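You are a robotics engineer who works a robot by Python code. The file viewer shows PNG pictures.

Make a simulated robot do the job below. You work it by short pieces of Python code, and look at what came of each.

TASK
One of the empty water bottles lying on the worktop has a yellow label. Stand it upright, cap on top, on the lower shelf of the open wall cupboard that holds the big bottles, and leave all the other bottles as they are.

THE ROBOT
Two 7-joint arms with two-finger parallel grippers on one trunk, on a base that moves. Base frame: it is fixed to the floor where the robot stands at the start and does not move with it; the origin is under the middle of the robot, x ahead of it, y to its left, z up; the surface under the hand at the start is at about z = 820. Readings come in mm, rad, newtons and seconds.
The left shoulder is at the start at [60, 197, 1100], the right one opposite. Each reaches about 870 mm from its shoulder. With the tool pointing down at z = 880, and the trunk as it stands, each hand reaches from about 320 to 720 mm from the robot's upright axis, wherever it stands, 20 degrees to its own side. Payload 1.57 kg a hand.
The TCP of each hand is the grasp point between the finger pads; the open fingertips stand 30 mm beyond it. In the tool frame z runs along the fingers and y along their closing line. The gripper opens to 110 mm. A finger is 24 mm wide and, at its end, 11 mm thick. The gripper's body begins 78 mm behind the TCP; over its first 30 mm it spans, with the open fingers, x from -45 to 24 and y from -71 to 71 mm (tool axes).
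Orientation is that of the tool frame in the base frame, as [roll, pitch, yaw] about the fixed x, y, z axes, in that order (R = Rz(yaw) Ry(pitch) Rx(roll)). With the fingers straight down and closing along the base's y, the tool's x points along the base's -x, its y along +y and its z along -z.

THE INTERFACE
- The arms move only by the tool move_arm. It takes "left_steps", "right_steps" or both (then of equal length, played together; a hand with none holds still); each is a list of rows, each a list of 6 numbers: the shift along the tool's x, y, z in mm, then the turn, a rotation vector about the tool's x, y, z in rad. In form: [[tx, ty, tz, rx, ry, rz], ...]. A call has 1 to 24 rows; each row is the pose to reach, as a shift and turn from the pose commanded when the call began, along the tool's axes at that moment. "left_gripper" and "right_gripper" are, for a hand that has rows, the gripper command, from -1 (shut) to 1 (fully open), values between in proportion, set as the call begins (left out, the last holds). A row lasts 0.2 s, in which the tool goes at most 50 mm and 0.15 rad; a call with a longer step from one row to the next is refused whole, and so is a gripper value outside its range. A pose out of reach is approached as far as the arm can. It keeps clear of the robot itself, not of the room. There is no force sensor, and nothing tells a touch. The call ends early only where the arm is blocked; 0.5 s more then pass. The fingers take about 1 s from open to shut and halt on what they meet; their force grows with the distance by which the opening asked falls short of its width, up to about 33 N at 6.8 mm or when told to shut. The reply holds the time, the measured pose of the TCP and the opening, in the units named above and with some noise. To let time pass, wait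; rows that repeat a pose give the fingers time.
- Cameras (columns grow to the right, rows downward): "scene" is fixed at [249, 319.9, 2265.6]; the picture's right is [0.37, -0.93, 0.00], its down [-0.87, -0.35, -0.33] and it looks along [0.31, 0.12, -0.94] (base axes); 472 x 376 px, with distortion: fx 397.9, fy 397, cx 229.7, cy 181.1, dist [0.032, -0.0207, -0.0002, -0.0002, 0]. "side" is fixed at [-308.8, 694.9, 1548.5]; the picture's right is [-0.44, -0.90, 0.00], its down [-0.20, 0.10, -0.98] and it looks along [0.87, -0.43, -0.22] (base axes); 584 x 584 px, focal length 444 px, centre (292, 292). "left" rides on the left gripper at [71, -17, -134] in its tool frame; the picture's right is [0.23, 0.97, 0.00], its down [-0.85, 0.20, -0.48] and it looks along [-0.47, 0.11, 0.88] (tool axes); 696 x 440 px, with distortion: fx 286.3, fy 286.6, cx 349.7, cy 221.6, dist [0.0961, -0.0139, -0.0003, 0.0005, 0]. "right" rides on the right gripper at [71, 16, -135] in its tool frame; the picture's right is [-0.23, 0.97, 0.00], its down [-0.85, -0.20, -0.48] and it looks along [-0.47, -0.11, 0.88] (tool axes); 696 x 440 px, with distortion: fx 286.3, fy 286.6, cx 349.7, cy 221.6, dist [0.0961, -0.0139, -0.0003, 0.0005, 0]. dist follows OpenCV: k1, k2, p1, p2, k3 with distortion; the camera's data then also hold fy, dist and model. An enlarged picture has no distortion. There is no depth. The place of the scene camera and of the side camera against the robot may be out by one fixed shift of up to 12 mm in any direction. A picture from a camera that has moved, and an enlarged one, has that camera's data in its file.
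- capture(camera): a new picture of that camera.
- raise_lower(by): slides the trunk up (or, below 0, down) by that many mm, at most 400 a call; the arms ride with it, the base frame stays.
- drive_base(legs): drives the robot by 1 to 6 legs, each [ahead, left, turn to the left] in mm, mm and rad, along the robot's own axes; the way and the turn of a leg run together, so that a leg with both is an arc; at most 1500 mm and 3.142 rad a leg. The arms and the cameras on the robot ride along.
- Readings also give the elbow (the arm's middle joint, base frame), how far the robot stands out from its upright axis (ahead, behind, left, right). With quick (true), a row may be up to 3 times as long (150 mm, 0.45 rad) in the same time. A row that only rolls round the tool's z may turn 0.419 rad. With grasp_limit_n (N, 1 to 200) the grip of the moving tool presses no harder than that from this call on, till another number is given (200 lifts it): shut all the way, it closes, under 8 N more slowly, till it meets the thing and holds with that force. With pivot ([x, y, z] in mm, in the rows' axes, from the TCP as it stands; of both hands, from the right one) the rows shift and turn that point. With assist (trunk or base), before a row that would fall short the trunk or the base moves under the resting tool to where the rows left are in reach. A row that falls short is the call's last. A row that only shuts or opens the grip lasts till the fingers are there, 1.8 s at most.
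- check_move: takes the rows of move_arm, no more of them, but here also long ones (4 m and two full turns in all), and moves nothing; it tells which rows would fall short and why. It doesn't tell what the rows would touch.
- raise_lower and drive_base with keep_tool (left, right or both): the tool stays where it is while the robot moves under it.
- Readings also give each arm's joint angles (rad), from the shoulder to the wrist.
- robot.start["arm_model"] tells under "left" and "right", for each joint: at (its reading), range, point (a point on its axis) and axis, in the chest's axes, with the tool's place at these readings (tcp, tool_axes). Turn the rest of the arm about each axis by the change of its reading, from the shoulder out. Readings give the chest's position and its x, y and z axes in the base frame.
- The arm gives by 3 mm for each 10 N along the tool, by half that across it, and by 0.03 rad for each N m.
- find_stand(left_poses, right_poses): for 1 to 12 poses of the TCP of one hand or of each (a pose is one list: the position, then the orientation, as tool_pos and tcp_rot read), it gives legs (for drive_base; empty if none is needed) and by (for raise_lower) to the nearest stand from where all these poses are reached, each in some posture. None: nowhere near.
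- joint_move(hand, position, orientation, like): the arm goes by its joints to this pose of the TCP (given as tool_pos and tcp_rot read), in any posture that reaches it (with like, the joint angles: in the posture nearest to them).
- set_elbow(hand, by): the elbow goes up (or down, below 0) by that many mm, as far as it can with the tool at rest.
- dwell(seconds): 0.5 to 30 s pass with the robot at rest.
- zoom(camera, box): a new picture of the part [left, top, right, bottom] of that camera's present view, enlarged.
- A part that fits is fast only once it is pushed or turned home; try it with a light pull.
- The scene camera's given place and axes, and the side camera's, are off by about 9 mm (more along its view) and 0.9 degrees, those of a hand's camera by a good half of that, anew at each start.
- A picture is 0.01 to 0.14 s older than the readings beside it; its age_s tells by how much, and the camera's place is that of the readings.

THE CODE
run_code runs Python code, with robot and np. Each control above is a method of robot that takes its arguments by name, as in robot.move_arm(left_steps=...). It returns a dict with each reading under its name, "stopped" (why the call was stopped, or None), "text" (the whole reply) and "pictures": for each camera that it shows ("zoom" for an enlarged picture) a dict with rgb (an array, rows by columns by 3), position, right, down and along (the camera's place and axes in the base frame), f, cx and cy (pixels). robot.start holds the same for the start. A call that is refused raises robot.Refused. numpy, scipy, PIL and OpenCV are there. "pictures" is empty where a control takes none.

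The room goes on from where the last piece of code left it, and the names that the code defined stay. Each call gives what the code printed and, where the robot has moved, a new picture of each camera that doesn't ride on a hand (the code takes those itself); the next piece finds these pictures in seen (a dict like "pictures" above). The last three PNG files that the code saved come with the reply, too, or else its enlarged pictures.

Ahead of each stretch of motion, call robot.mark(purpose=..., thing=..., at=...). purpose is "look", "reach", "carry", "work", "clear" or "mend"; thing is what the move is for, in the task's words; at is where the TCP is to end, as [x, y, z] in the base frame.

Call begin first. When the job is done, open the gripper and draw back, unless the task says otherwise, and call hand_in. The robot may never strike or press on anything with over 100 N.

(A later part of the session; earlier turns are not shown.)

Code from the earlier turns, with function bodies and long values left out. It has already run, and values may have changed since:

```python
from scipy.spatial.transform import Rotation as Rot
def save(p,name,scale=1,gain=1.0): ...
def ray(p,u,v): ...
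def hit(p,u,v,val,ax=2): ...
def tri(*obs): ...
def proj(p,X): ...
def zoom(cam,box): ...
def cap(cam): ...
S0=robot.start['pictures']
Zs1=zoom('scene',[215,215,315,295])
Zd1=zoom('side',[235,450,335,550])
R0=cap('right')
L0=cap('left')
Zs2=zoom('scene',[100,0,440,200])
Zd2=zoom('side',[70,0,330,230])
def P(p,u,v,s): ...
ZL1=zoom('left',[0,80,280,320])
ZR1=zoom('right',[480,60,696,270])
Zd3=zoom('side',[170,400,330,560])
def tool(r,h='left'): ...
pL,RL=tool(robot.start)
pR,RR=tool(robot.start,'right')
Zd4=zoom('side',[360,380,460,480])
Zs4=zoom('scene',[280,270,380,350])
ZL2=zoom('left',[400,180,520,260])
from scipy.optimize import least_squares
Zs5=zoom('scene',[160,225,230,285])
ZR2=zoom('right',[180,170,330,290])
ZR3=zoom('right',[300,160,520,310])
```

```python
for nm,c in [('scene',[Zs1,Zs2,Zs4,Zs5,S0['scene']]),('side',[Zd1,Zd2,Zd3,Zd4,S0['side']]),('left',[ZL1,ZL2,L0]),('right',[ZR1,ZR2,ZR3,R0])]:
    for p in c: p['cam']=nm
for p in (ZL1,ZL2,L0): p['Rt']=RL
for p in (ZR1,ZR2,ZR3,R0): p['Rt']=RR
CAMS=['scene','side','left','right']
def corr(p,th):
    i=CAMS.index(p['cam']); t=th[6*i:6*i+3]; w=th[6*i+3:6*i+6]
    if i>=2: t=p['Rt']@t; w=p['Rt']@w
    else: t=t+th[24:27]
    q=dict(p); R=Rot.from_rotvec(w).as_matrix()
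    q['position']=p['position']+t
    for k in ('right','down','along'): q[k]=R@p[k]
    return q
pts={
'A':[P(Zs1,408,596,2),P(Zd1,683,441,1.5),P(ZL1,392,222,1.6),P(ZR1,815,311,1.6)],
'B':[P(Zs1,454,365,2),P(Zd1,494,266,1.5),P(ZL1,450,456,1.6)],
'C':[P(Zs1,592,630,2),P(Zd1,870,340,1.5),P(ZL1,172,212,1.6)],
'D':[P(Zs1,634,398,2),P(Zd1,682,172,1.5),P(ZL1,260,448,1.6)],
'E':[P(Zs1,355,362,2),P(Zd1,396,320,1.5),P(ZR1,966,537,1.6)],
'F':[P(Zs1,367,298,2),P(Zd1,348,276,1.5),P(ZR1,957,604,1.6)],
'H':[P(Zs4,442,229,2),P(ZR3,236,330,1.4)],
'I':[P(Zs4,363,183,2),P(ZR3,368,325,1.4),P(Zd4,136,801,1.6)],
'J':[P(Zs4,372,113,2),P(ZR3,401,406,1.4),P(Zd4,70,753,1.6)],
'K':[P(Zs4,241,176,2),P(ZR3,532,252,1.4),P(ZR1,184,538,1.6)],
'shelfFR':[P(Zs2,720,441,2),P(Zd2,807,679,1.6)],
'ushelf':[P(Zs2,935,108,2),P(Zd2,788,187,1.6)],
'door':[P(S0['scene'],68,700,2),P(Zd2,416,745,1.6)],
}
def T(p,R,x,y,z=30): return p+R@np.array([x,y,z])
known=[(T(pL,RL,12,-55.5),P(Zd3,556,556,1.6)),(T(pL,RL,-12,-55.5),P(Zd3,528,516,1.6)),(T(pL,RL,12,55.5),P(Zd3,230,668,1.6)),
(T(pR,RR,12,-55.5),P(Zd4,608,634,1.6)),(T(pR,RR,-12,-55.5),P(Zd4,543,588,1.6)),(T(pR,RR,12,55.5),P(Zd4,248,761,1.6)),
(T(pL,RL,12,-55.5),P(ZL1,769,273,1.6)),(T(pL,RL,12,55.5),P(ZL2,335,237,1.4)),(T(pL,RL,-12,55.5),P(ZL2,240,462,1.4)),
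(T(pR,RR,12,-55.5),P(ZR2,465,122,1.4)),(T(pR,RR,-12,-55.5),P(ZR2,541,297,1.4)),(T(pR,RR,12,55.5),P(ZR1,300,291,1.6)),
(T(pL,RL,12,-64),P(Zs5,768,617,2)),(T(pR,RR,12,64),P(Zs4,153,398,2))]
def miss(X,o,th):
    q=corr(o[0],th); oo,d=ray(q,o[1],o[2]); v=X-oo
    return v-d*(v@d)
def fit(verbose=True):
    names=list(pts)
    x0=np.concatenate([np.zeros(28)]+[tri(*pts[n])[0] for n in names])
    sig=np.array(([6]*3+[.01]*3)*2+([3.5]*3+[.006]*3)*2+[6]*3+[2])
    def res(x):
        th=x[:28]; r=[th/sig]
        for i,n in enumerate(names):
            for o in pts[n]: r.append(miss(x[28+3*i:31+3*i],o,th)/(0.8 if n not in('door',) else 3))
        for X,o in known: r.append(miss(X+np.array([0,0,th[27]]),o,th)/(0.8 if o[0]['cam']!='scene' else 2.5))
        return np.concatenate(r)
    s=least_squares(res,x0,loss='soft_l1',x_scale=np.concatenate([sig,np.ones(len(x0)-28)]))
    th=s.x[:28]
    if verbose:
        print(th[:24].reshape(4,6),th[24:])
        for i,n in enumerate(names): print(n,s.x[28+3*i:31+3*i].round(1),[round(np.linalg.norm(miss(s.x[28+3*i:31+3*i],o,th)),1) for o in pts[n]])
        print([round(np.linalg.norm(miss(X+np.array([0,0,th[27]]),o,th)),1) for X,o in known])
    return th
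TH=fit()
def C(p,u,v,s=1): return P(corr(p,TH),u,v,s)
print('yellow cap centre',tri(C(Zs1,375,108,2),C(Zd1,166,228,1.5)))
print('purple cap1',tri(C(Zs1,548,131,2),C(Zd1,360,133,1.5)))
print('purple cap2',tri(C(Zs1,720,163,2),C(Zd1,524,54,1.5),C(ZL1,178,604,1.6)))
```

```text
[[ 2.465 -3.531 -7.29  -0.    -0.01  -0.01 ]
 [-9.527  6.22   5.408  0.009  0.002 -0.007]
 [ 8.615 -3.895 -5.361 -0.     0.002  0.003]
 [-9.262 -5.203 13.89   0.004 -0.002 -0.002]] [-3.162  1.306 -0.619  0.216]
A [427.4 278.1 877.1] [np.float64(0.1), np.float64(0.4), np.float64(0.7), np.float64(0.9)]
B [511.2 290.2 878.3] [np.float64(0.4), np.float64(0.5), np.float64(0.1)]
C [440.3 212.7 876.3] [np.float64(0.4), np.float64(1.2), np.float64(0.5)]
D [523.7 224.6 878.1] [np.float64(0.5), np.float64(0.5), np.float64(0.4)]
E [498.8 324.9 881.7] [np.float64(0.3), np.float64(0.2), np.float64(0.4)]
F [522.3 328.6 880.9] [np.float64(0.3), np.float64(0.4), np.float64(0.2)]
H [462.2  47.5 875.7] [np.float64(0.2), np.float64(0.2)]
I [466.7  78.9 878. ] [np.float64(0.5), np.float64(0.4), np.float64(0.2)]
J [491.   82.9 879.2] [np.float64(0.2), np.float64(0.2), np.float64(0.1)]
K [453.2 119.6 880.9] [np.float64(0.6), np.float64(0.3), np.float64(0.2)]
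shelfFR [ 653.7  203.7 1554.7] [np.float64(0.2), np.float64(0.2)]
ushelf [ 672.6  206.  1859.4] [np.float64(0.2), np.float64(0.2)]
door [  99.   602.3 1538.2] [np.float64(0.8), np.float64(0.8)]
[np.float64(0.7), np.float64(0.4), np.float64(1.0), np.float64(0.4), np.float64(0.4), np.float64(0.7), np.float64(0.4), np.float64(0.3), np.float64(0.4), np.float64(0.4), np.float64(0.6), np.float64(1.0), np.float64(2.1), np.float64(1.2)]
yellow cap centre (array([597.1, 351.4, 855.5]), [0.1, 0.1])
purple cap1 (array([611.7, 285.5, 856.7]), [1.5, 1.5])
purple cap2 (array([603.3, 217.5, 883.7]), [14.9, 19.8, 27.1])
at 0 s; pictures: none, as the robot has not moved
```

```python
print('purple cap2',tri(C(Zs1,720,163,2),C(Zd1,524,54,1.5),C(ZL1,320,604,1.6)))
Zs6=zoom('scene',[230,218,290,266]); Zs6['cam']='scene'; save(Zs6,'a.png',2,1.4)
Zs7=zoom('scene',[218,252,278,300]); Zs7['cam']='scene'; save(Zs7,'b.png',2,1.4)
z=852
for n,(u,v) in dict(captop=(378,85),cap=(375,108),ring=(368,143),bot=(252,700),lt=(262,235),rt=(426,265),lb=(217,420),rb=(388,455),bl=(170,660),br=(340,690),pcap=(548,131)).items():
    print(n,hit(*C(Zs1,u,v,2),z).round(1))
print('shelf')
for n,(u,v) in dict(FL=(116,317),FR=(720,441),BL=(228,3),Rside=(733,310),b1=(513,255),b1l=(451,250),b2=(660,305)).items():
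    print(n,hit(*C(Zs2,u,v,2),1554.7).round(1))
print('upper shelf',[hit(*C(Zs2,u,v,2),1859.4).round(1) for u,v in [(935,108),(345,2)]])
print('door',[hit(*C(S0['scene'],u,v,2),1538).round(1) for u,v in [(68,700),(287,225)]])
print('big1 label',tri(C(Zs2,528,158,2),C(Zd2,508,420,1.6)))
print('worktop front edge',[hit(*C(S0['scene'],u,v,2),820).round(1) for u,v in [(299,537),(450,573),(940,692),(381,252),(392,250),(880,365)]])
```

```text
purple cap2 (array([622.4, 220.4, 856.1]), [2.6, 3.1, 5.6])
captop [606.9 353.4 852. ]
cap [598.  351.4 852. ]
ring [584.1 349.2 852. ]
bot [375.1 317.5 852. ]
lt [536.1 374.4 852. ]
rt [548.  312.6 852. ]
lb [464.9 365.4 852. ]
rb [476.  301.6 852. ]
bl [377.5 350.4 852. ]
br [390.1 288.9 852. ]
pcap [613.7 286.6 852. ]
shelf
FL [ 589.4  639.2 1554.7]
FR [ 653.6  203.5 1554.7]
BL [ 890.7  682.4 1554.7]
Rside [ 759.8  222.1 1554.7]
b1 [ 745.7  387.2 1554.7]
b1l [ 732.9  431.7 1554.7]
b2 [ 744.3  273.1 1554.7]
upper shelf [array([ 672.7,  206.2, 1859.4]), array([ 632.8,  474. , 1859.4])]
door [array([  99.1,  603.2, 1538. ]), array([ 569.1,  629.7, 1538. ])]
big1 label (array([ 702.5,  386. , 1712.9]), [1.0, 1.0])
worktop front edge [array([326.8, 648.4, 820. ]), array([366.3, 375.9, 820. ]), array([ 486.3, -451. ,  820. ]), array([902.6, 738. , 820. ]), array([914.9, 719.1, 820. ]), array([1027.2, -247. ,  820. ])]
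at 0 s; pictures: a.png, b.png
```

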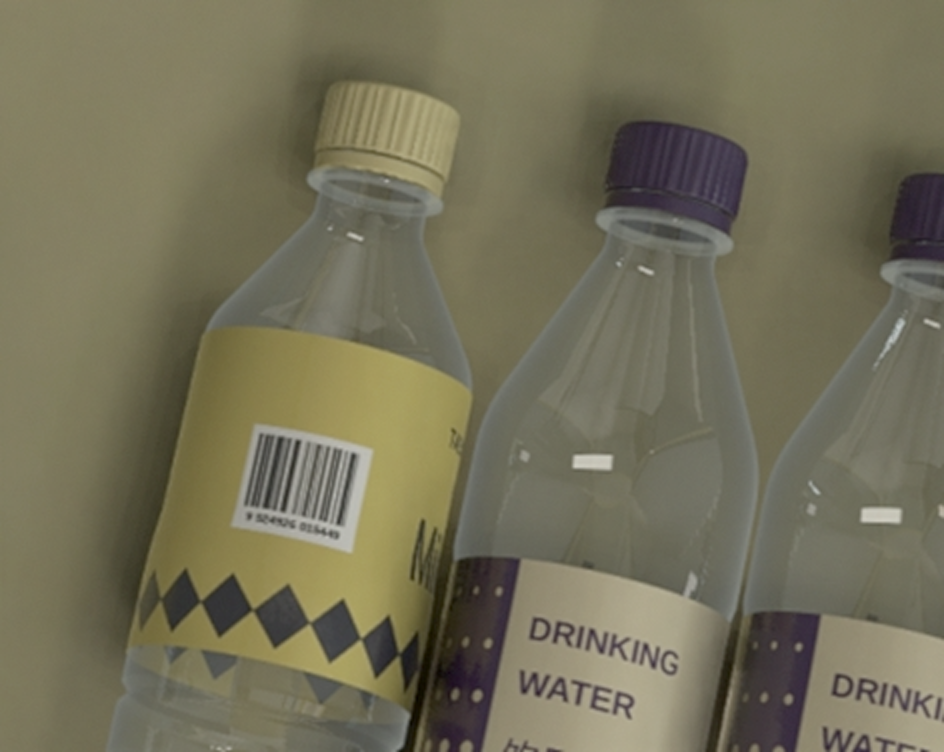

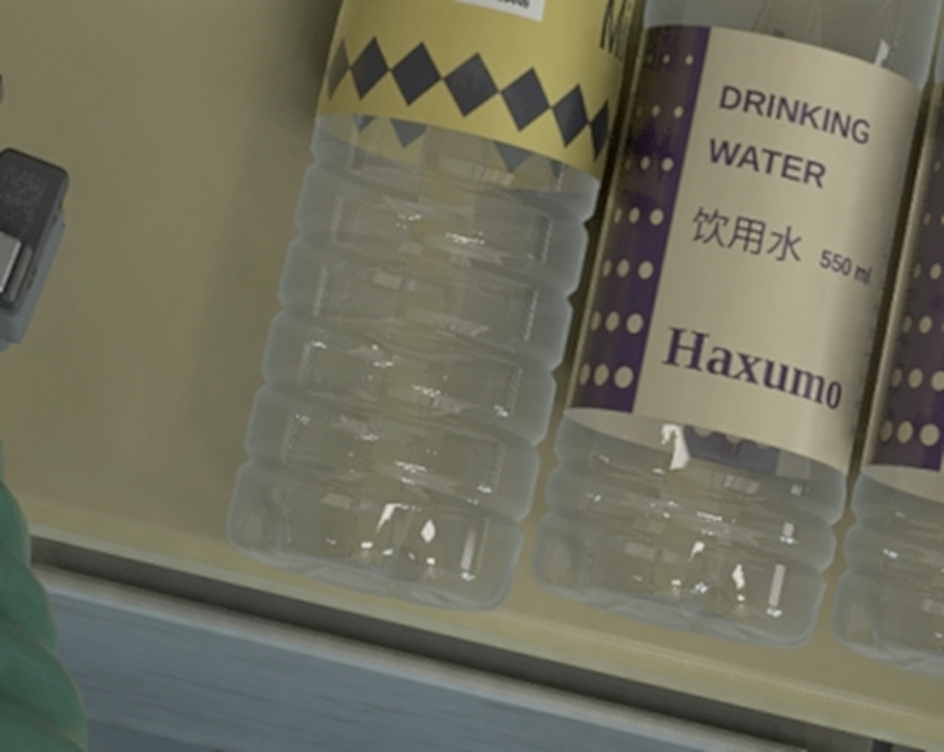

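```python
yaw=np.radians(8.4)
U=np.array([np.cos(yaw),np.sin(yaw),0]); V=np.array([-np.sin(yaw),np.cos(yaw),0]); Z=np.array([0,0,1.])
def ori(pitch,yw=yaw):
    # pitch 0: fingers down, pi/2: fingers level and pointing ahead
    return (Rot.from_euler('z',yw)*Rot.from_euler('y',-pitch)*Rot.from_matrix(np.diag([-1.,1,-1]))).as_matrix()
def rows(poses,p0,R0):
    return [list(map(float,np.concatenate([R0.T@(np.array(p)-p0),Rot.from_matrix(R0.T@R).as_rotvec()]))) for p,R in poses]
def pose6(p,R): return list(map(float,p))+list(map(float,Rot.from_matrix(R).as_euler('xyz')))
for n,(u,v) in dict(tl=(328,90),tr=(460,113),bl=(315,163),br=(444,195),rl=(307,179),rr=(443,209)).items(): print(n,hit(*C(Zs6,u,v,2),852).round(1))
for n,(u,v) in dict(l=(228,525),r=(522,545),bot=(370,585)).items(): print(n,hit(*C(Zs7,u,v,2),852).round(1))
FL=np.array([589.4,639.2,1554.7])
G=np.array([598.,351.6,860])
place=FL+90*U-140*V+225*Z
print(place)
print(robot.check_move(left_steps=rows([(G+75*Z,ori(0)),(G,ori(0)),(G+100*Z,ori(0))],pL,RL))['text'])
print(robot.find_stand(left_poses=[pose6(place,ori(np.pi/2)),pose6(place+25*Z,ori(np.pi/2)),pose6(place+25*Z-170*U,ori(np.pi/2))])['text'])
```

```text
tl [602.1 367.6 852. ]
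tr [608.1 337.3 852. ]
bl [584.9 364.4 852. ]
br [588.7 334.2 852. ]
rl [580.7 364.8 852. ]
rr [585.5 333.3 852. ]
l [375.8 351.2 852. ]
r [395.2 290.  852. ]
bot [375.3 317.9 852. ]
[ 698.886  513.849 1779.7  ]
every row is in reach
solution.py:74: UserWarning: Gimbal lock detected. Setting third angle to zero since it is not possible to uniquely determine all angles.
legs: [[75.0, 75.0, 0.0]]
by: 300.0
at 0 s; pictures: scene, side
```

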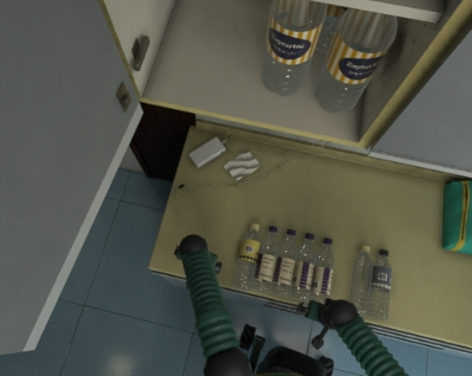

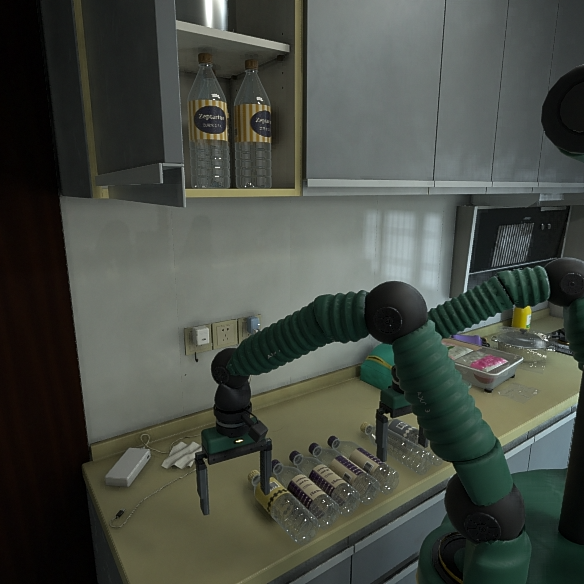

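```python
AM=robot.start['arm_model']['left']
CP0=np.array(robot.start['chest position'])
CA=np.array(robot.start['chest axes']).T
def fk(q,dz=0):
    R=np.eye(3);t=np.zeros(3);P_=[]
    for i in range(7):
        a=np.array(AM['axis'][i]);a=a/np.linalg.norm(a);c=np.array(AM['point'][i])
        P_.append(R@c+t)
        Ri=Rot.from_rotvec(a*(q[i]-AM['at'][i])).as_matrix()
        t=t+R@(c-Ri@c);R=R@Ri
    f=lambda x:CA@x+CP0+[0,0,dz]
    return f(R@np.array(AM['tcp'])+t),CA@R@np.array(AM['tool_axes']).T,[f(x) for x in P_]
rng=np.array(AM['range'])
def ik(p,R,q0,dz=0,w=2.):
    def r(q):
        pp,RR_,_=fk(q,dz)
        return np.concatenate([pp-p,300*Rot.from_matrix(RR_@R.T).as_rotvec(),w*(q-q0)])
    s=least_squares(r,np.clip(q0,rng[:,0]+.03,rng[:,1]-.03),bounds=(rng[:,0]+.02,rng[:,1]-.02))
    return s.x,np.linalg.norm(s.fun[:6])
q=np.array(robot.start['left_joint angles'])
print(fk(q)[0],[x.round(0) for x in fk(q)[2]])
def sim(path,q,every=1):
    for k,(p,R,dz) in enumerate(path):
        q,e=ik(p,R,q,dz)
        if k%every==0 or k==len(path)-1:
            J=fk(q,dz)[2]; print(np.round(p),round(dz),q.round(2),round(e,1),'elb',J[3].round(0),'wr',J[5].round(0))
    return q
def lerp(a,b,n): return [a+(b-a)*t for t in np.linspace(0,1,n+1)[1:]]
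path=[(p,ori(0),0) for p in lerp(pL,G+75*Z,5)+[G,G+100*Z]]
q1=sim(path,q,2)
mid=place-175*U; mid[2]=1410
path=[(p,ori(a),0) for p,a in zip(lerp(G+100*Z,mid,16),lerp(0,np.pi/2,16))]
q2=sim(path,q1,2)
path=[(p,ori(np.pi/2),390) for p in lerp(mid+390*Z,place+20*Z,6)+[place]]
q3=sim(path,q2,2)
```

```text
[ 390.926  466.13  1000.742] [array([  59.,  197., 1000.]), array([  60.,  197., 1100.]), array([  86.,  218., 1186.]), array([ 173.,  288., 1377.]), array([ 252.,  353., 1355.]), array([ 391.,  466., 1244.]), array([ 391.,  466., 1174.])]
[434. 445. 986.] 0 [ 0.57  0.45 -0.02  1.68  0.01  1.01 -0.45] 0.0 elb [ 201.  288. 1363.] wr [ 434.  445. 1229.]
[516. 398. 960.] 0 [ 0.41  0.64 -0.    1.46  0.    1.05 -0.27] 0.0 elb [ 255.  283. 1328.] wr [ 516.  398. 1203.]
[598. 352. 935.] 0 [ 0.28  0.88  0.    1.1  -0.    1.16 -0.13] 0.0 elb [ 312.  270. 1269.] wr [ 598.  352. 1178.]
[598. 352. 960.] 0 [ 0.28  0.85  0.01  1.07 -0.    1.22 -0.13] 0.0 elb [ 307.  269. 1277.] wr [ 598.  352. 1203.]
[593. 360. 988.] 0 [ 0.31  0.73  0.01  1.21  0.01  1.11 -0.16] 0.0 elb [ 282.  268. 1308.] wr [ 570.  357. 1230.]
[ 584.  377. 1044.] 0 [ 0.38  0.51  0.03  1.42  0.06  0.92 -0.23] 0.0 elb [ 231.  264. 1353.] wr [ 515.  367. 1277.]
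[ 575.  394. 1101.] 0 [ 0.47  0.34  0.06  1.56  0.15  0.77 -0.35] 0.0 elb [ 183.  257. 1381.] wr [ 462.  378. 1315.]
[ 566.  411. 1157.] 0 [ 0.57  0.2   0.09  1.66  0.33  0.66 -0.54] 0.0 elb [ 142.  247. 1397.] wr [ 414.  389. 1345.]
[ 557.  428. 1213.] 0 [ 0.67  0.09  0.1   1.72  0.6   0.58 -0.81] 0.0 elb [ 112.  234. 1406.] wr [ 372.  401. 1367.]
[ 548.  446. 1269.] 0 [ 0.74  0.02  0.07  1.75  0.95  0.57 -1.13] 0.0 elb [  92.  223. 1409.] wr [ 336.  414. 1384.]
[ 539.  463. 1326.] 0 [ 0.78 -0.02  0.03  1.75  1.28  0.6  -1.42] 0.0 elb [  81.  217. 1411.] wr [ 309.  429. 1396.]
[ 530.  480. 1382.] 0 [ 0.81 -0.03 -0.01  1.73  1.58  0.67 -1.66] 0.0 elb [  78.  217. 1411.] wr [ 291.  444. 1406.]
[ 526.  488. 1410.] 0 [ 0.82 -0.02 -0.03  1.71  1.71  0.71 -1.75] 0.0 elb [  79.  220. 1411.] wr [ 285.  453. 1410.]
[ 555.  493. 1800.] 390 [ 0.79  0.06 -0.    1.62  1.71  0.66 -1.75] 0.0 elb [  96.  235. 1798.] wr [ 314.  457. 1800.]
[ 612.  501. 1800.] 390 [ 0.73  0.21  0.03  1.42  1.67  0.56 -1.7 ] 0.0 elb [ 135.  264. 1786.] wr [ 372.  466. 1800.]
[ 670.  510. 1800.] 390 [ 0.66  0.4   0.02  1.17  1.55  0.49 -1.56] 0.0 elb [ 181.  290. 1762.] wr [ 430.  474. 1800.]
[ 699.  514. 1780.] 390 [ 0.63  0.49  0.02  1.08  1.57  0.46 -1.59] 0.0 elb [ 205.  301. 1746.] wr [ 458.  478. 1780.]
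at 0 s; pictures: none, as the robot has not moved
```

```python
def ease(n,a=0.25):
    t=np.linspace(0,1,2001); v=np.minimum(1,np.minimum(t,1-t)/a+0.15); s=np.cumsum(v); s=(s-s[0])/(s[-1]-s[0])
    return np.interp(np.linspace(0,1,n+1)[1:],t,s)
def bez(P_,s):
    t=np.linspace(0,1,500)[:,None]; Q=[np.array(x,float)[None] for x in P_]
    while len(Q)>1: Q=[(1-t)*a+t*b for a,b in zip(Q[:-1],Q[1:])]
    c=Q[0]; L=np.r_[0,np.cumsum(np.linalg.norm(np.diff(c,axis=0),axis=1))]; L/=L[-1]
    return np.stack([np.interp(s,L,c[:,i]) for i in range(3)],1)
def slerp(Ra,Rb,s): return Rot.from_rotvec(Rot.from_matrix(Rb@Ra.T).as_rotvec()*s).as_matrix()@Ra
CMD=[pL.copy(),RL.copy()]
def go(poses,**kw):
    r=robot.move_arm(left_steps=rows(poses,*CMD),**kw)
    CMD[0],CMD[1]=np.array(poses[-1][0],float),poses[-1][1]
    print(r['text']); return r
def hcap(box=None,r=None):
    rr=robot.capture(camera='left') if box is None else robot.zoom(camera='left',box=box)
    p=list(rr['pictures'].values())[0]; p['cam']='left'; p['Rt']=tool(r)[1]; return p
G=np.array([597.,351.3,860])
pre=G+72*Z
s=ease(8)
poses=[(p,slerp(RL,ori(0),t)) for p,t in zip(bez([pL,[G[0]-20,G[1]+10,995],pre],s),s)]
print(np.linalg.norm(np.diff([pL]+[p for p,_ in poses],axis=0),axis=1))
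robot.mark(purpose='reach',thing='bottle with the yellow label',at=G.tolist())
r1=go(poses,left_gripper=-0.07)
L1=hcap(r=r1); save(L1,'a.png',1.5,1.2)
ZL3=hcap([250,150,450,330],r1); save(ZL3,'b.png',1.5,1.2)
print(proj(corr(ZL3,TH),[596,350.9,852])*1.5)
```

```text
[15.543 34.038 38.757 38.754 38.742 38.691 33.732 15.399]
clock: 2.9
left_tool_pos: [596.1, 350.7, 937.2]
left_tcp_rot: [-3.139, 0.0, -2.996]
left_finger_gap: 51.5
left_joint angles: [0.288, 0.855, 0.016, 1.138, -0.012, 1.145, -0.126]
left_elbow: [306.8, 268.9, 1277.1]
right_tool_pos: [374.0, 72.9, 998.3]
right_tcp_rot: [-3.139, -0.001, -3.141]
right_finger_gap: 110.1
right_joint angles: [-0.417, 0.346, 0.36, 1.82, -0.143, 1.002, 0.833]
right_elbow: [181.6, -130.6, 1382.9]
left joints allow a turn about the tool's z of: [3.316, -3.491]
trunk travel left (down, up): [-595.0, 395.0]
robot x, y, heading: [-1.9, 3.7, 0.003]
stands out: [642.0, 290.0, 410.0, 284.0]
chest position: [2.1, 1.2, 1098.7]
chest axes: [[1.0, 0.0, -0.0022], [0.0, 1.0, -0.0014], [0.0022, 0.0014, 1.0]]
[527.84  107.811]
at 3 s; pictures: scene, side, a.png, b.png
```

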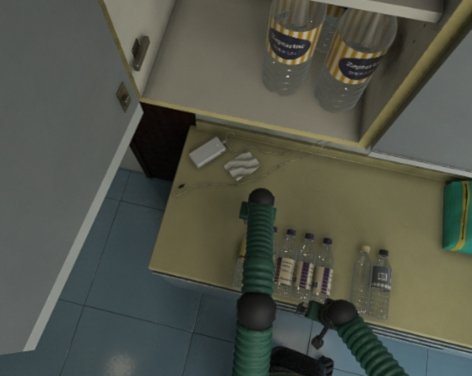

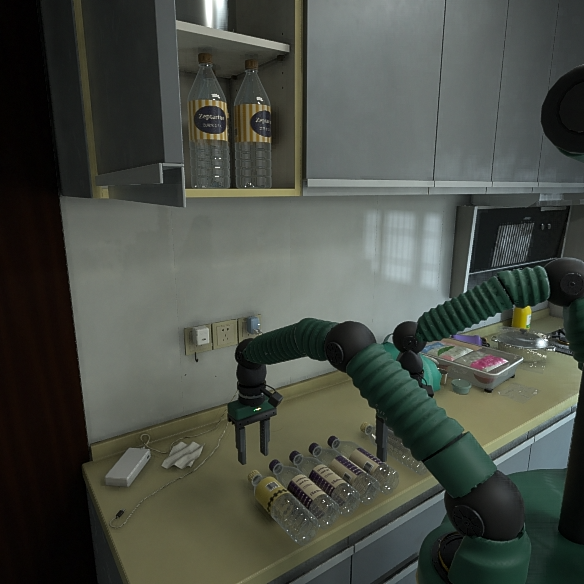

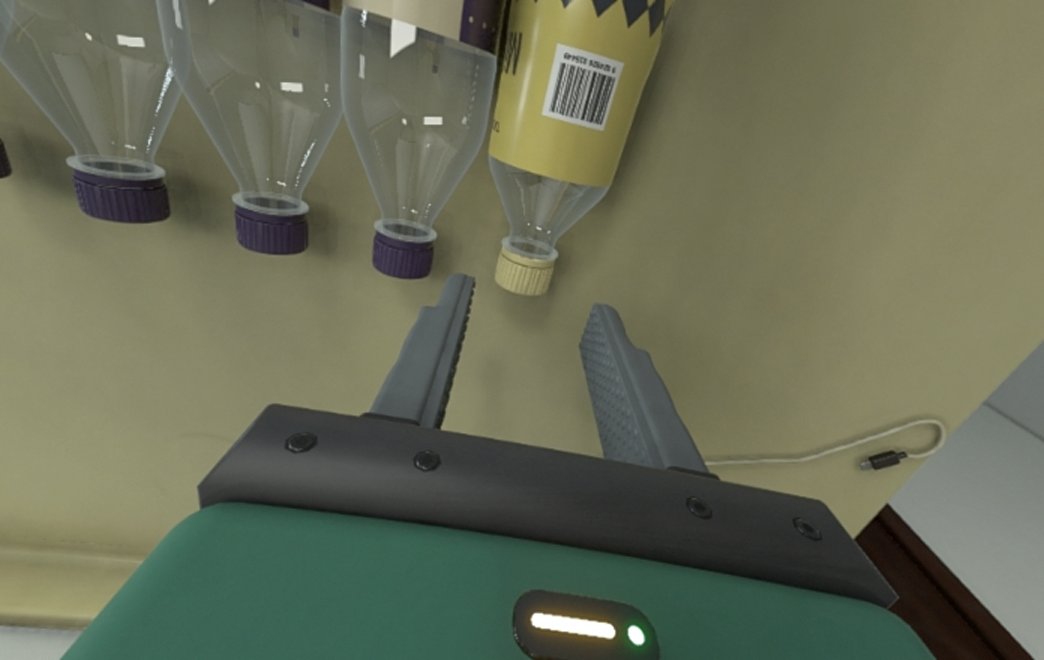

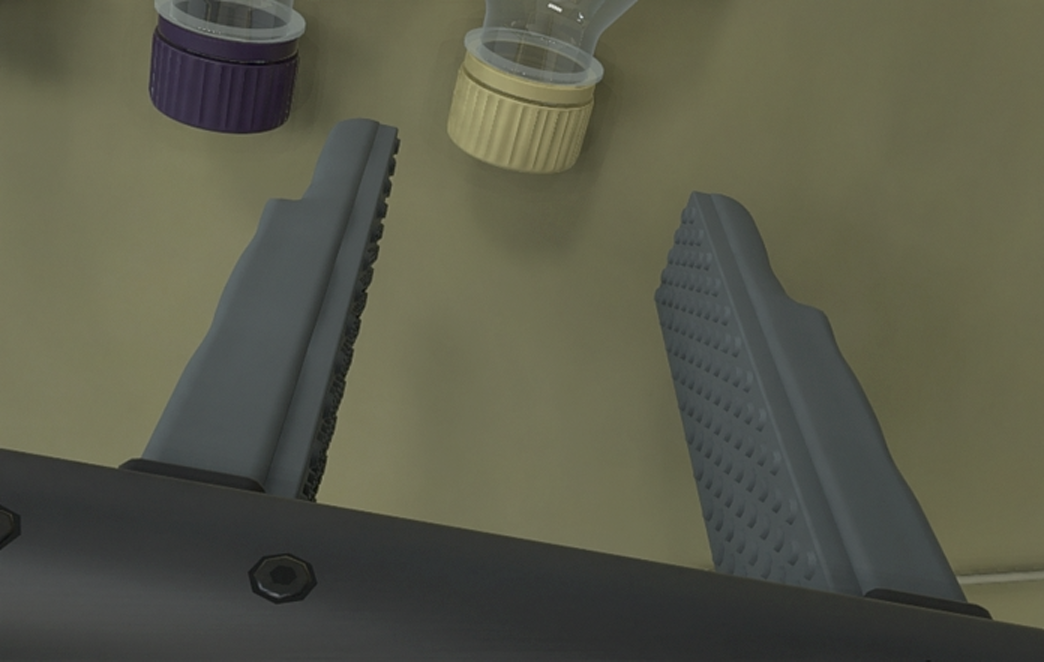

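```python
p1,R1=tool(r1)
print(L1['position'],ZL3['position'],p1+R1@np.array([71,-17,-134]), L0['position'],pL+RL@np.array([71,-17,-134]))
pts['E'].append(P(L1,558,43,1.5)); pts['F'].append(P(L1,542,114,1.5)); pts['B'].append(P(L1,459,40,1.5))
pts['ring']=[P(Zs6,375,193,2),P(ZL3,534,56,1.5),P(Zd1,192,262,1.5)]
pts['pring']=[P(Zs6,665,230,2),P(L1,405,232,1.5),P(Zd1,379,164,1.5)]
pts['capc']=[P(Zs6,387,139,2),P(ZL3,522,109,1.5),P(Zd1,166,228,1.5)]
known+=[(T(p1,R1,12,-26.2),P(ZL3,397,127,1.5)),(T(p1,R1,12,26.2),P(ZL3,694,192,1.5)),(T(p1,R1,-12,26.2),P(ZL3,655,297,1.5))]
TH=fit()
Zd5=zoom('side',[215,400,315,500]); Zd5['cam']='side'; save(Zd5,'a.png',1.5,1.4)
for y in (-26,26): print(proj(corr(Zd5,TH),T(p1,R1,12,y))*1.5)
```

```text
[ 527.9  324.4 1071.5] [ 527.9  324.4 1071.5] [ 528.267  323.923 1071.244] [ 321.4  451.5 1134. ] [ 322.758  451.055 1132.769]
[[ 2.561 -1.859 -7.651 -0.003 -0.01  -0.012]
 [-6.915  5.921  6.594  0.008  0.006 -0.009]
 [ 9.119 -5.39  -6.133 -0.005  0.001  0.   ]
 [-9.569 -4.762 14.668  0.008 -0.003  0.001]] [-2.335  2.669 -0.284  0.147]
A [428.2 277.3 875.7] [np.float64(0.0), np.float64(0.4), np.float64(0.5), np.float64(0.9)]
B [512.7 289.3 876.1] [np.float64(0.5), np.float64(0.7), np.float64(0.2), np.float64(0.5)]
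C [441.1 211.8 875. ] [np.float64(0.3), np.float64(1.2), np.float64(0.6)]
D [524.8 223.6 876.3] [np.float64(0.5), np.float64(0.6), np.float64(0.3)]
E [500.2 324.2 879.8] [np.float64(0.5), np.float64(0.2), np.float64(0.3), np.float64(0.5)]
F [523.5 327.8 879.1] [np.float64(0.3), np.float64(0.5), np.float64(0.2), np.float64(0.1)]
H [462.8  46.5 874.6] [np.float64(0.3), np.float64(0.3)]
I [467.4  78.  876.7] [np.float64(0.5), np.float64(0.5), np.float64(0.1)]
J [491.7  82.  877.9] [np.float64(0.2), np.float64(0.2), np.float64(0.1)]
K [453.8 118.9 879.8] [np.float64(0.5), np.float64(0.3), np.float64(0.2)]
shelfFR [ 655.5  203.9 1553. ] [np.float64(0.3), np.float64(0.3)]
ushelf [ 675.6  206.5 1857.4] [np.float64(0.2), np.float64(0.2)]
door [ 100.6  603.4 1538.3] [np.float64(1.0), np.float64(1.0)]
ring [584.8 348.  850.1] [np.float64(0.2), np.float64(0.3), np.float64(0.2)]
pring [600.5 283.  851.2] [np.float64(0.2), np.float64(0.4), np.float64(0.6)]
capc [596.6 350.  854. ] [np.float64(0.2), np.float64(1.0), np.float64(1.2)]
[np.float64(0.7), np.float64(0.4), np.float64(0.9), np.float64(0.4), np.float64(0.4), np.float64(0.8), np.float64(0.3), np.float64(0.2), np.float64(0.4), np.float64(0.4), np.float64(0.8), np.float64(0.7), np.float64(2.6), np.float64(1.1), np.float64(0.4), np.float64(0.9), np.float64(1.1)]
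[439.73  490.971]
[279.393 555.86 ]
at 3 s; pictures: a.png
```

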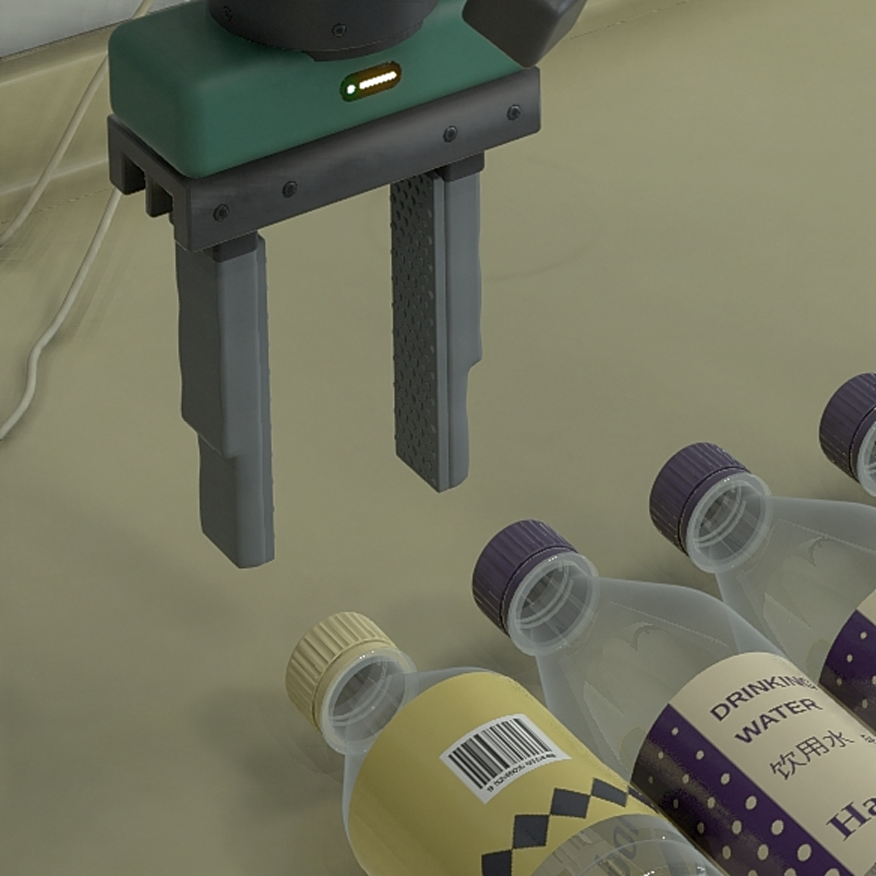

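```python
CMD[0]=p1.copy()
G=np.array([598.3,350.2,858.5])
poses=[(p,ori(0)) for p in bez([p1,G+40*Z,G],ease(4,0.4))]
r2=go(poses)
ZL4=hcap([250,170,450,350],r2); save(ZL4,'a.png',1.5,1.2)
Zd6=zoom('side',[215,420,315,520]); Zd6['cam']='side'; save(Zd6,'b.png',1.5,1.4)
```

```text
clock: 4.0
left_tool_pos: [598.1, 350.2, 856.3]
left_tcp_rot: [-3.139, -0.002, -2.996]
left_finger_gap: 51.5
left_joint angles: [0.283, 0.988, 0.014, 1.162, -0.012, 0.991, -0.124]
left_elbow: [325.3, 275.4, 1242.2]
right_tool_pos: [374.2, 73.2, 998.2]
right_tcp_rot: [-3.139, -0.001, -3.141]
right_finger_gap: 110.1
right_joint angles: [-0.417, 0.344, 0.36, 1.82, -0.143, 1.002, 0.834]
right_elbow: [181.6, -130.6, 1382.9]
left joints allow a turn about the tool's z of: [3.316, -3.491]
trunk travel left (down, up): [-595.0, 395.0]
robot x, y, heading: [-1.9, 3.7, 0.003]
stands out: [648.0, 290.0, 409.0, 284.0]
chest position: [2.3, 1.5, 1098.7]
chest axes: [[1.0, 0.0, -0.0025], [0.0, 1.0, -0.0016], [0.0025, 0.0016, 1.0]]
at 4 s; pictures: scene, side, a.png, b.png
```

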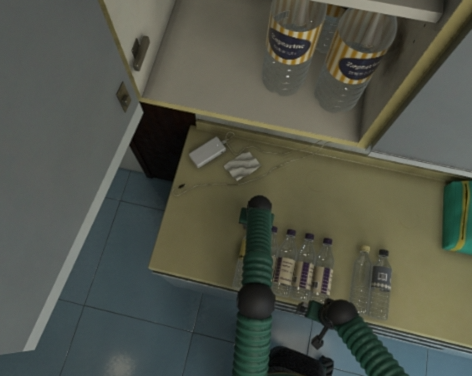

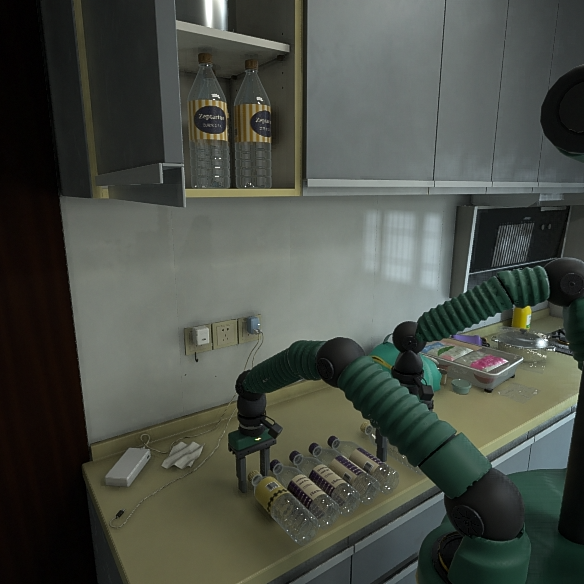

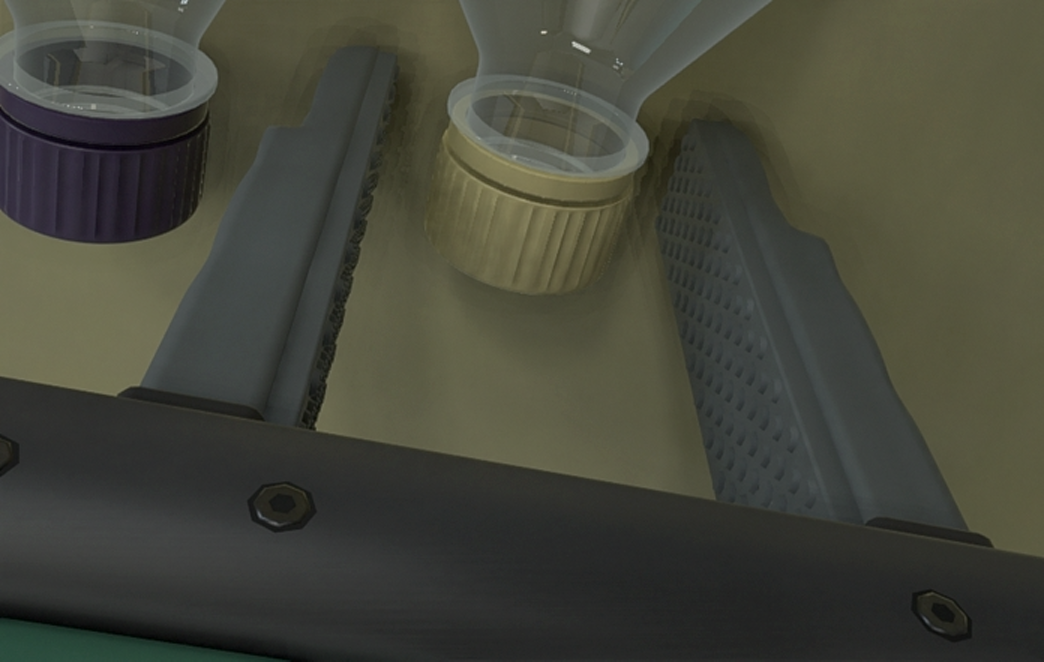

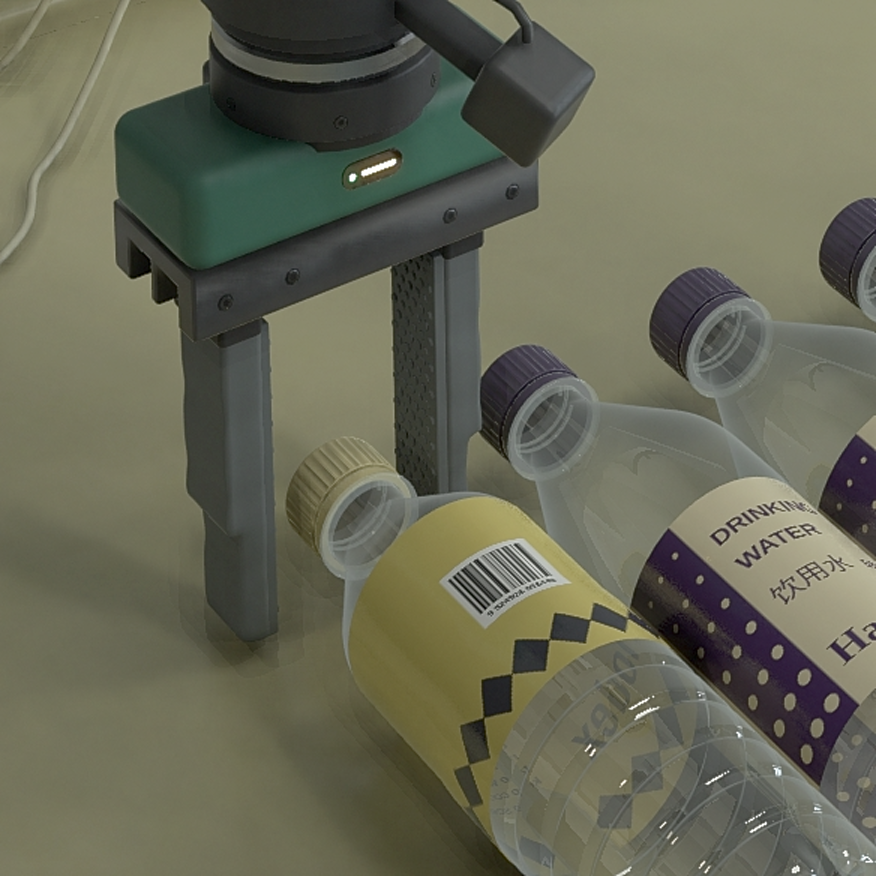

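```python
r3=go([(G,ori(0))],left_gripper=-1,grasp_limit_n=30)
ZL5=hcap([250,170,450,350],r3); save(ZL5,'a.png',1.5,1.2)
L3=hcap(None,r3); save(L3,'c.png',1.5,1.2)
Zd7=zoom('side',[235,450,335,550]); Zd7['cam']='side'; save(Zd7,'b.png',1.5,1.3)
```

```text
clock: 4.9
left_tool_pos: [597.9, 350.1, 856.7]
left_tcp_rot: [-3.139, 0.0, -2.996]
left_finger_gap: 29.3
left_joint angles: [0.284, 0.984, 0.014, 1.168, -0.012, 0.988, -0.124]
left_elbow: [329.0, 276.8, 1242.8]
right_tool_pos: [374.2, 73.1, 998.2]
right_tcp_rot: [-3.139, -0.001, -3.141]
right_finger_gap: 110.1
right_joint angles: [-0.417, 0.346, 0.36, 1.82, -0.143, 1.002, 0.834]
right_elbow: [181.6, -130.6, 1382.9]
left joints allow a turn about the tool's z of: [3.316, -3.491]
trunk travel left (down, up): [-595.0, 395.0]
robot x, y, heading: [-1.9, 3.7, 0.003]
stands out: [647.0, 290.0, 409.0, 284.0]
chest position: [2.3, 1.3, 1098.7]
chest axes: [[1.0, 0.0, -0.0025], [0.0, 1.0, -0.0015], [0.0025, 0.0015, 1.0]]
at 5 s; pictures: scene, side, a.png, c.png, b.png
```

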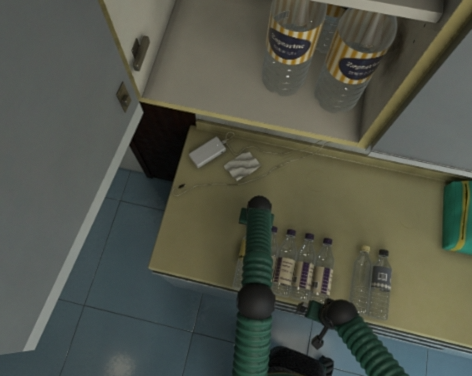

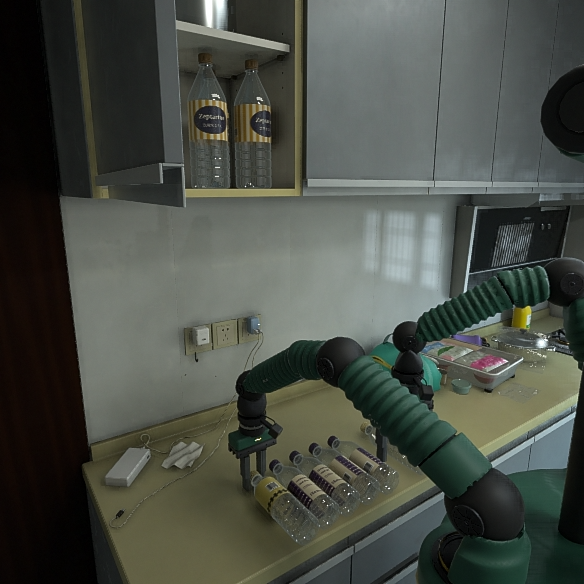

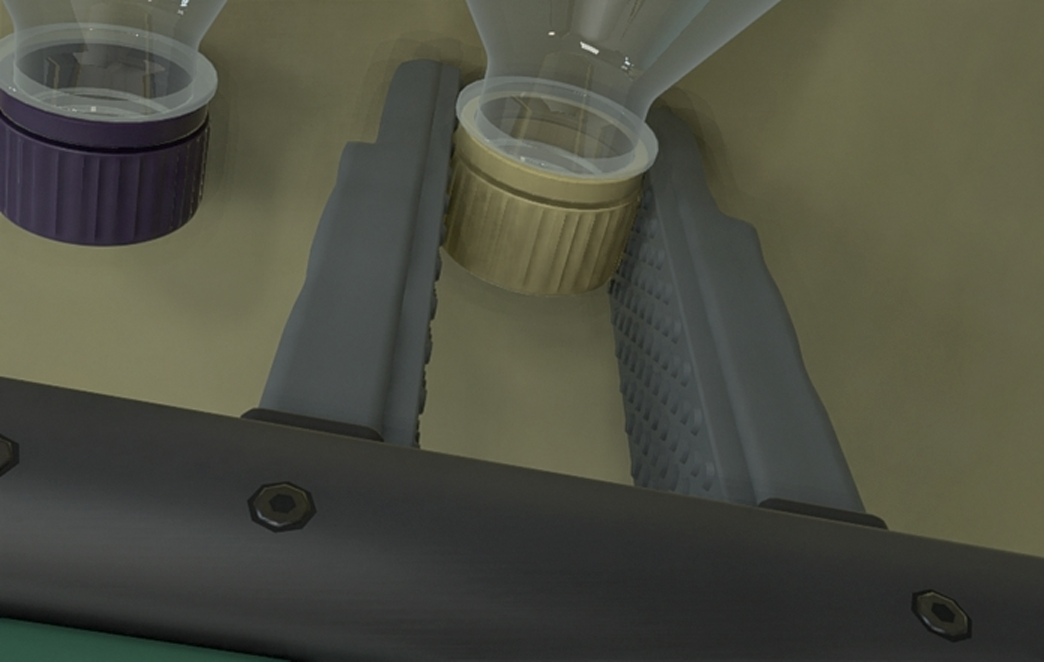

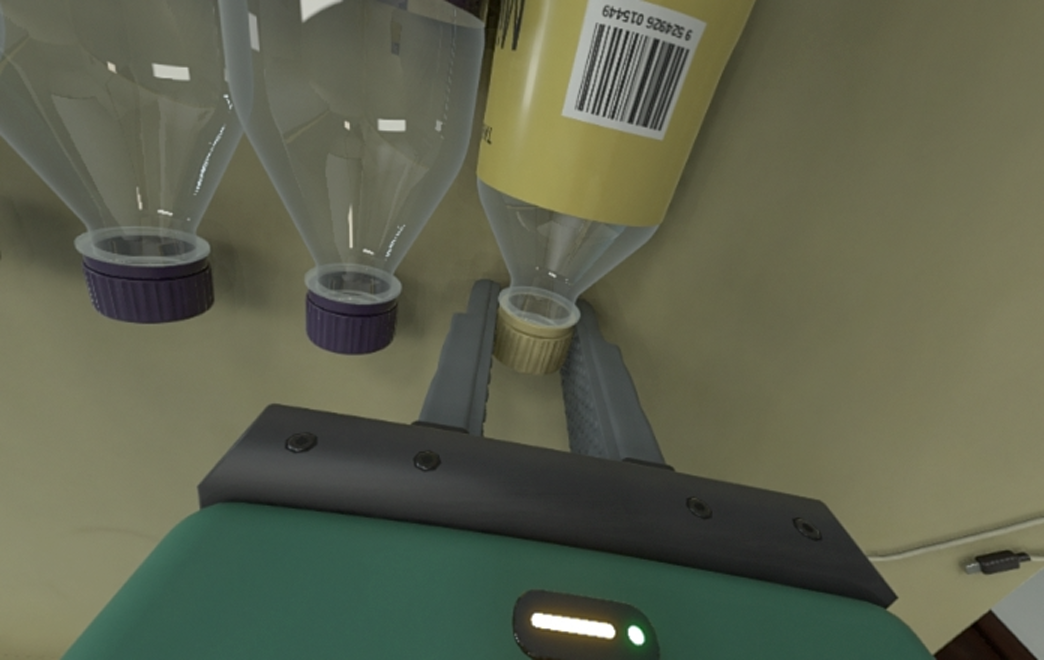

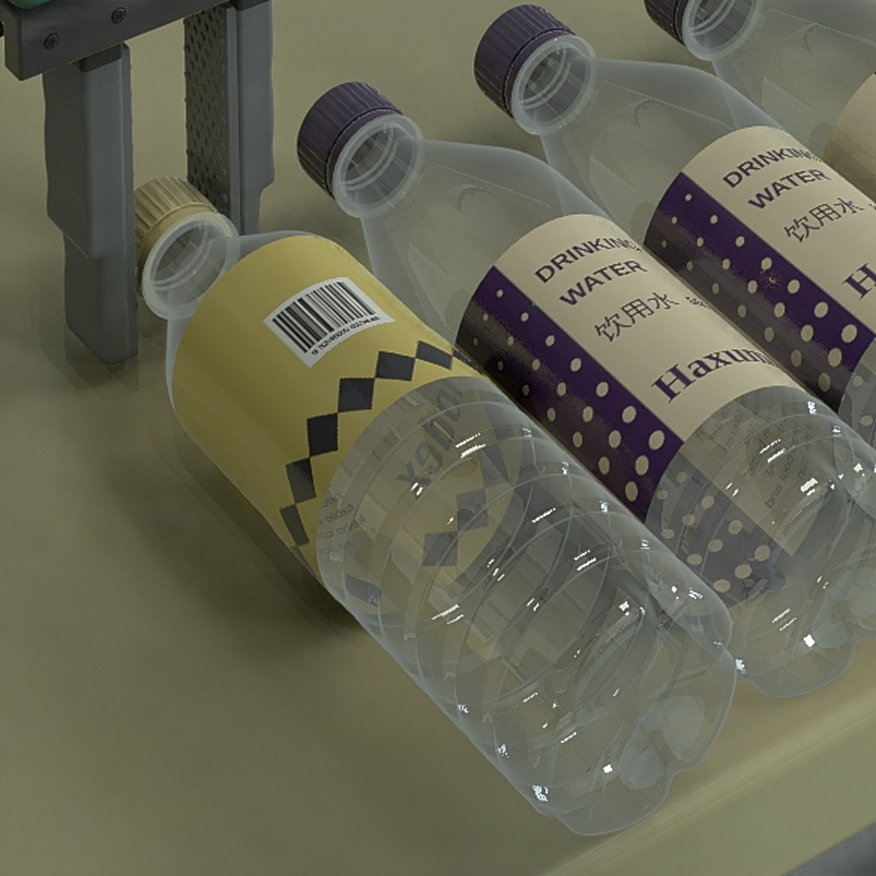

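```python
FL=np.array([591.,639.4,1553.5])
place=FL+88*U-138*V+225*Z
mid=place-175*U; mid[2]=1412
n=20
s=ease(n,0.3)
ps=bez([G,G+150*Z+12*V,mid-260*Z,mid],s)
def sm(x): x=np.clip(x,0,1); return x*x*(3-2*x)
h=(ps[:,2]-G[2])/(mid[2]-G[2])
x=np.clip((h-0.12)/0.88,0,1)
ang=np.pi/2*(0.6*x+0.4*sm(x))
print(np.linalg.norm(np.diff(np.r_[[G],ps],axis=0),axis=1),np.diff(np.r_[0,ang]))
print(ps[:5],mid)
poses=[(p,ori(a)) for p,a in zip(ps,ang)]
chk=robot.check_move(left_steps=rows(poses,*CMD))['text']; print(chk)
if 'every row' in chk:
    robot.mark(purpose='carry',thing='bottle with the yellow label',at=place.tolist())
    r4=go(poses)
    L4=hcap(None,r4); save(L4,'a.png',1.5,1.2)
    Zd8=zoom('side',[80,170,340,430]); Zd8['cam']='side'; save(Zd8,'b.png',1.6,1.3)
    Zs8=zoom('scene',[215,215,315,295]); save(Zs8,'c.png',2,1.3)
```

```text
[ 8.674 14.846 21.018 27.19  33.364 37.012 37.042 37.042 37.042 37.042
 37.041 37.04  37.039 37.038 37.004 33.304 27.132 20.959 14.786  8.612] [0.    0.    0.    0.007 0.07  0.092 0.104 0.114 0.122 0.129 0.133 0.135
 0.135 0.131 0.123 0.102 0.074 0.051 0.032 0.017]
[[598.123 351.011 867.134]
 [597.482 352.956 881.838]
 [595.917 356.791 902.444]
 [592.929 363.308 928.671]
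 [588.132 373.096 960.204]] [ 525.093  490.171 1412.   ]
every row is in reach
clock: 9.3
left_tool_pos: [524.5, 489.6, 1408.3]
left_tcp_rot: [-2.832, 1.568, -2.688]
left_finger_gap: 29.3
left_joint angles: [0.967, -0.031, 0.108, 1.717, 1.709, 0.721, -1.749]
left_elbow: [75.5, 214.2, 1408.5]
right_tool_pos: [374.1, 73.1, 998.2]
right_tcp_rot: [-3.139, -0.001, -3.141]
right_finger_gap: 110.1
right_joint angles: [-0.415, 0.347, 0.358, 1.817, -0.143, 1.002, 0.831]
right_elbow: [179.4, -131.1, 1381.7]
left joints allow a turn about the tool's z of: [1.222, -4.712]
trunk travel left (down, up): [-595.0, 395.0]
robot x, y, heading: [-1.9, 3.7, 0.003]
stands out: [557.0, 290.0, 533.0, 284.0]
chest position: [0.9, 1.6, 1099.1]
chest axes: [[1.0, 0.0, -0.0014], [0.0, 1.0, -0.0016], [0.0014, 0.0016, 1.0]]
at 9 s; pictures: scene, side, a.png, b.png, c.png
```

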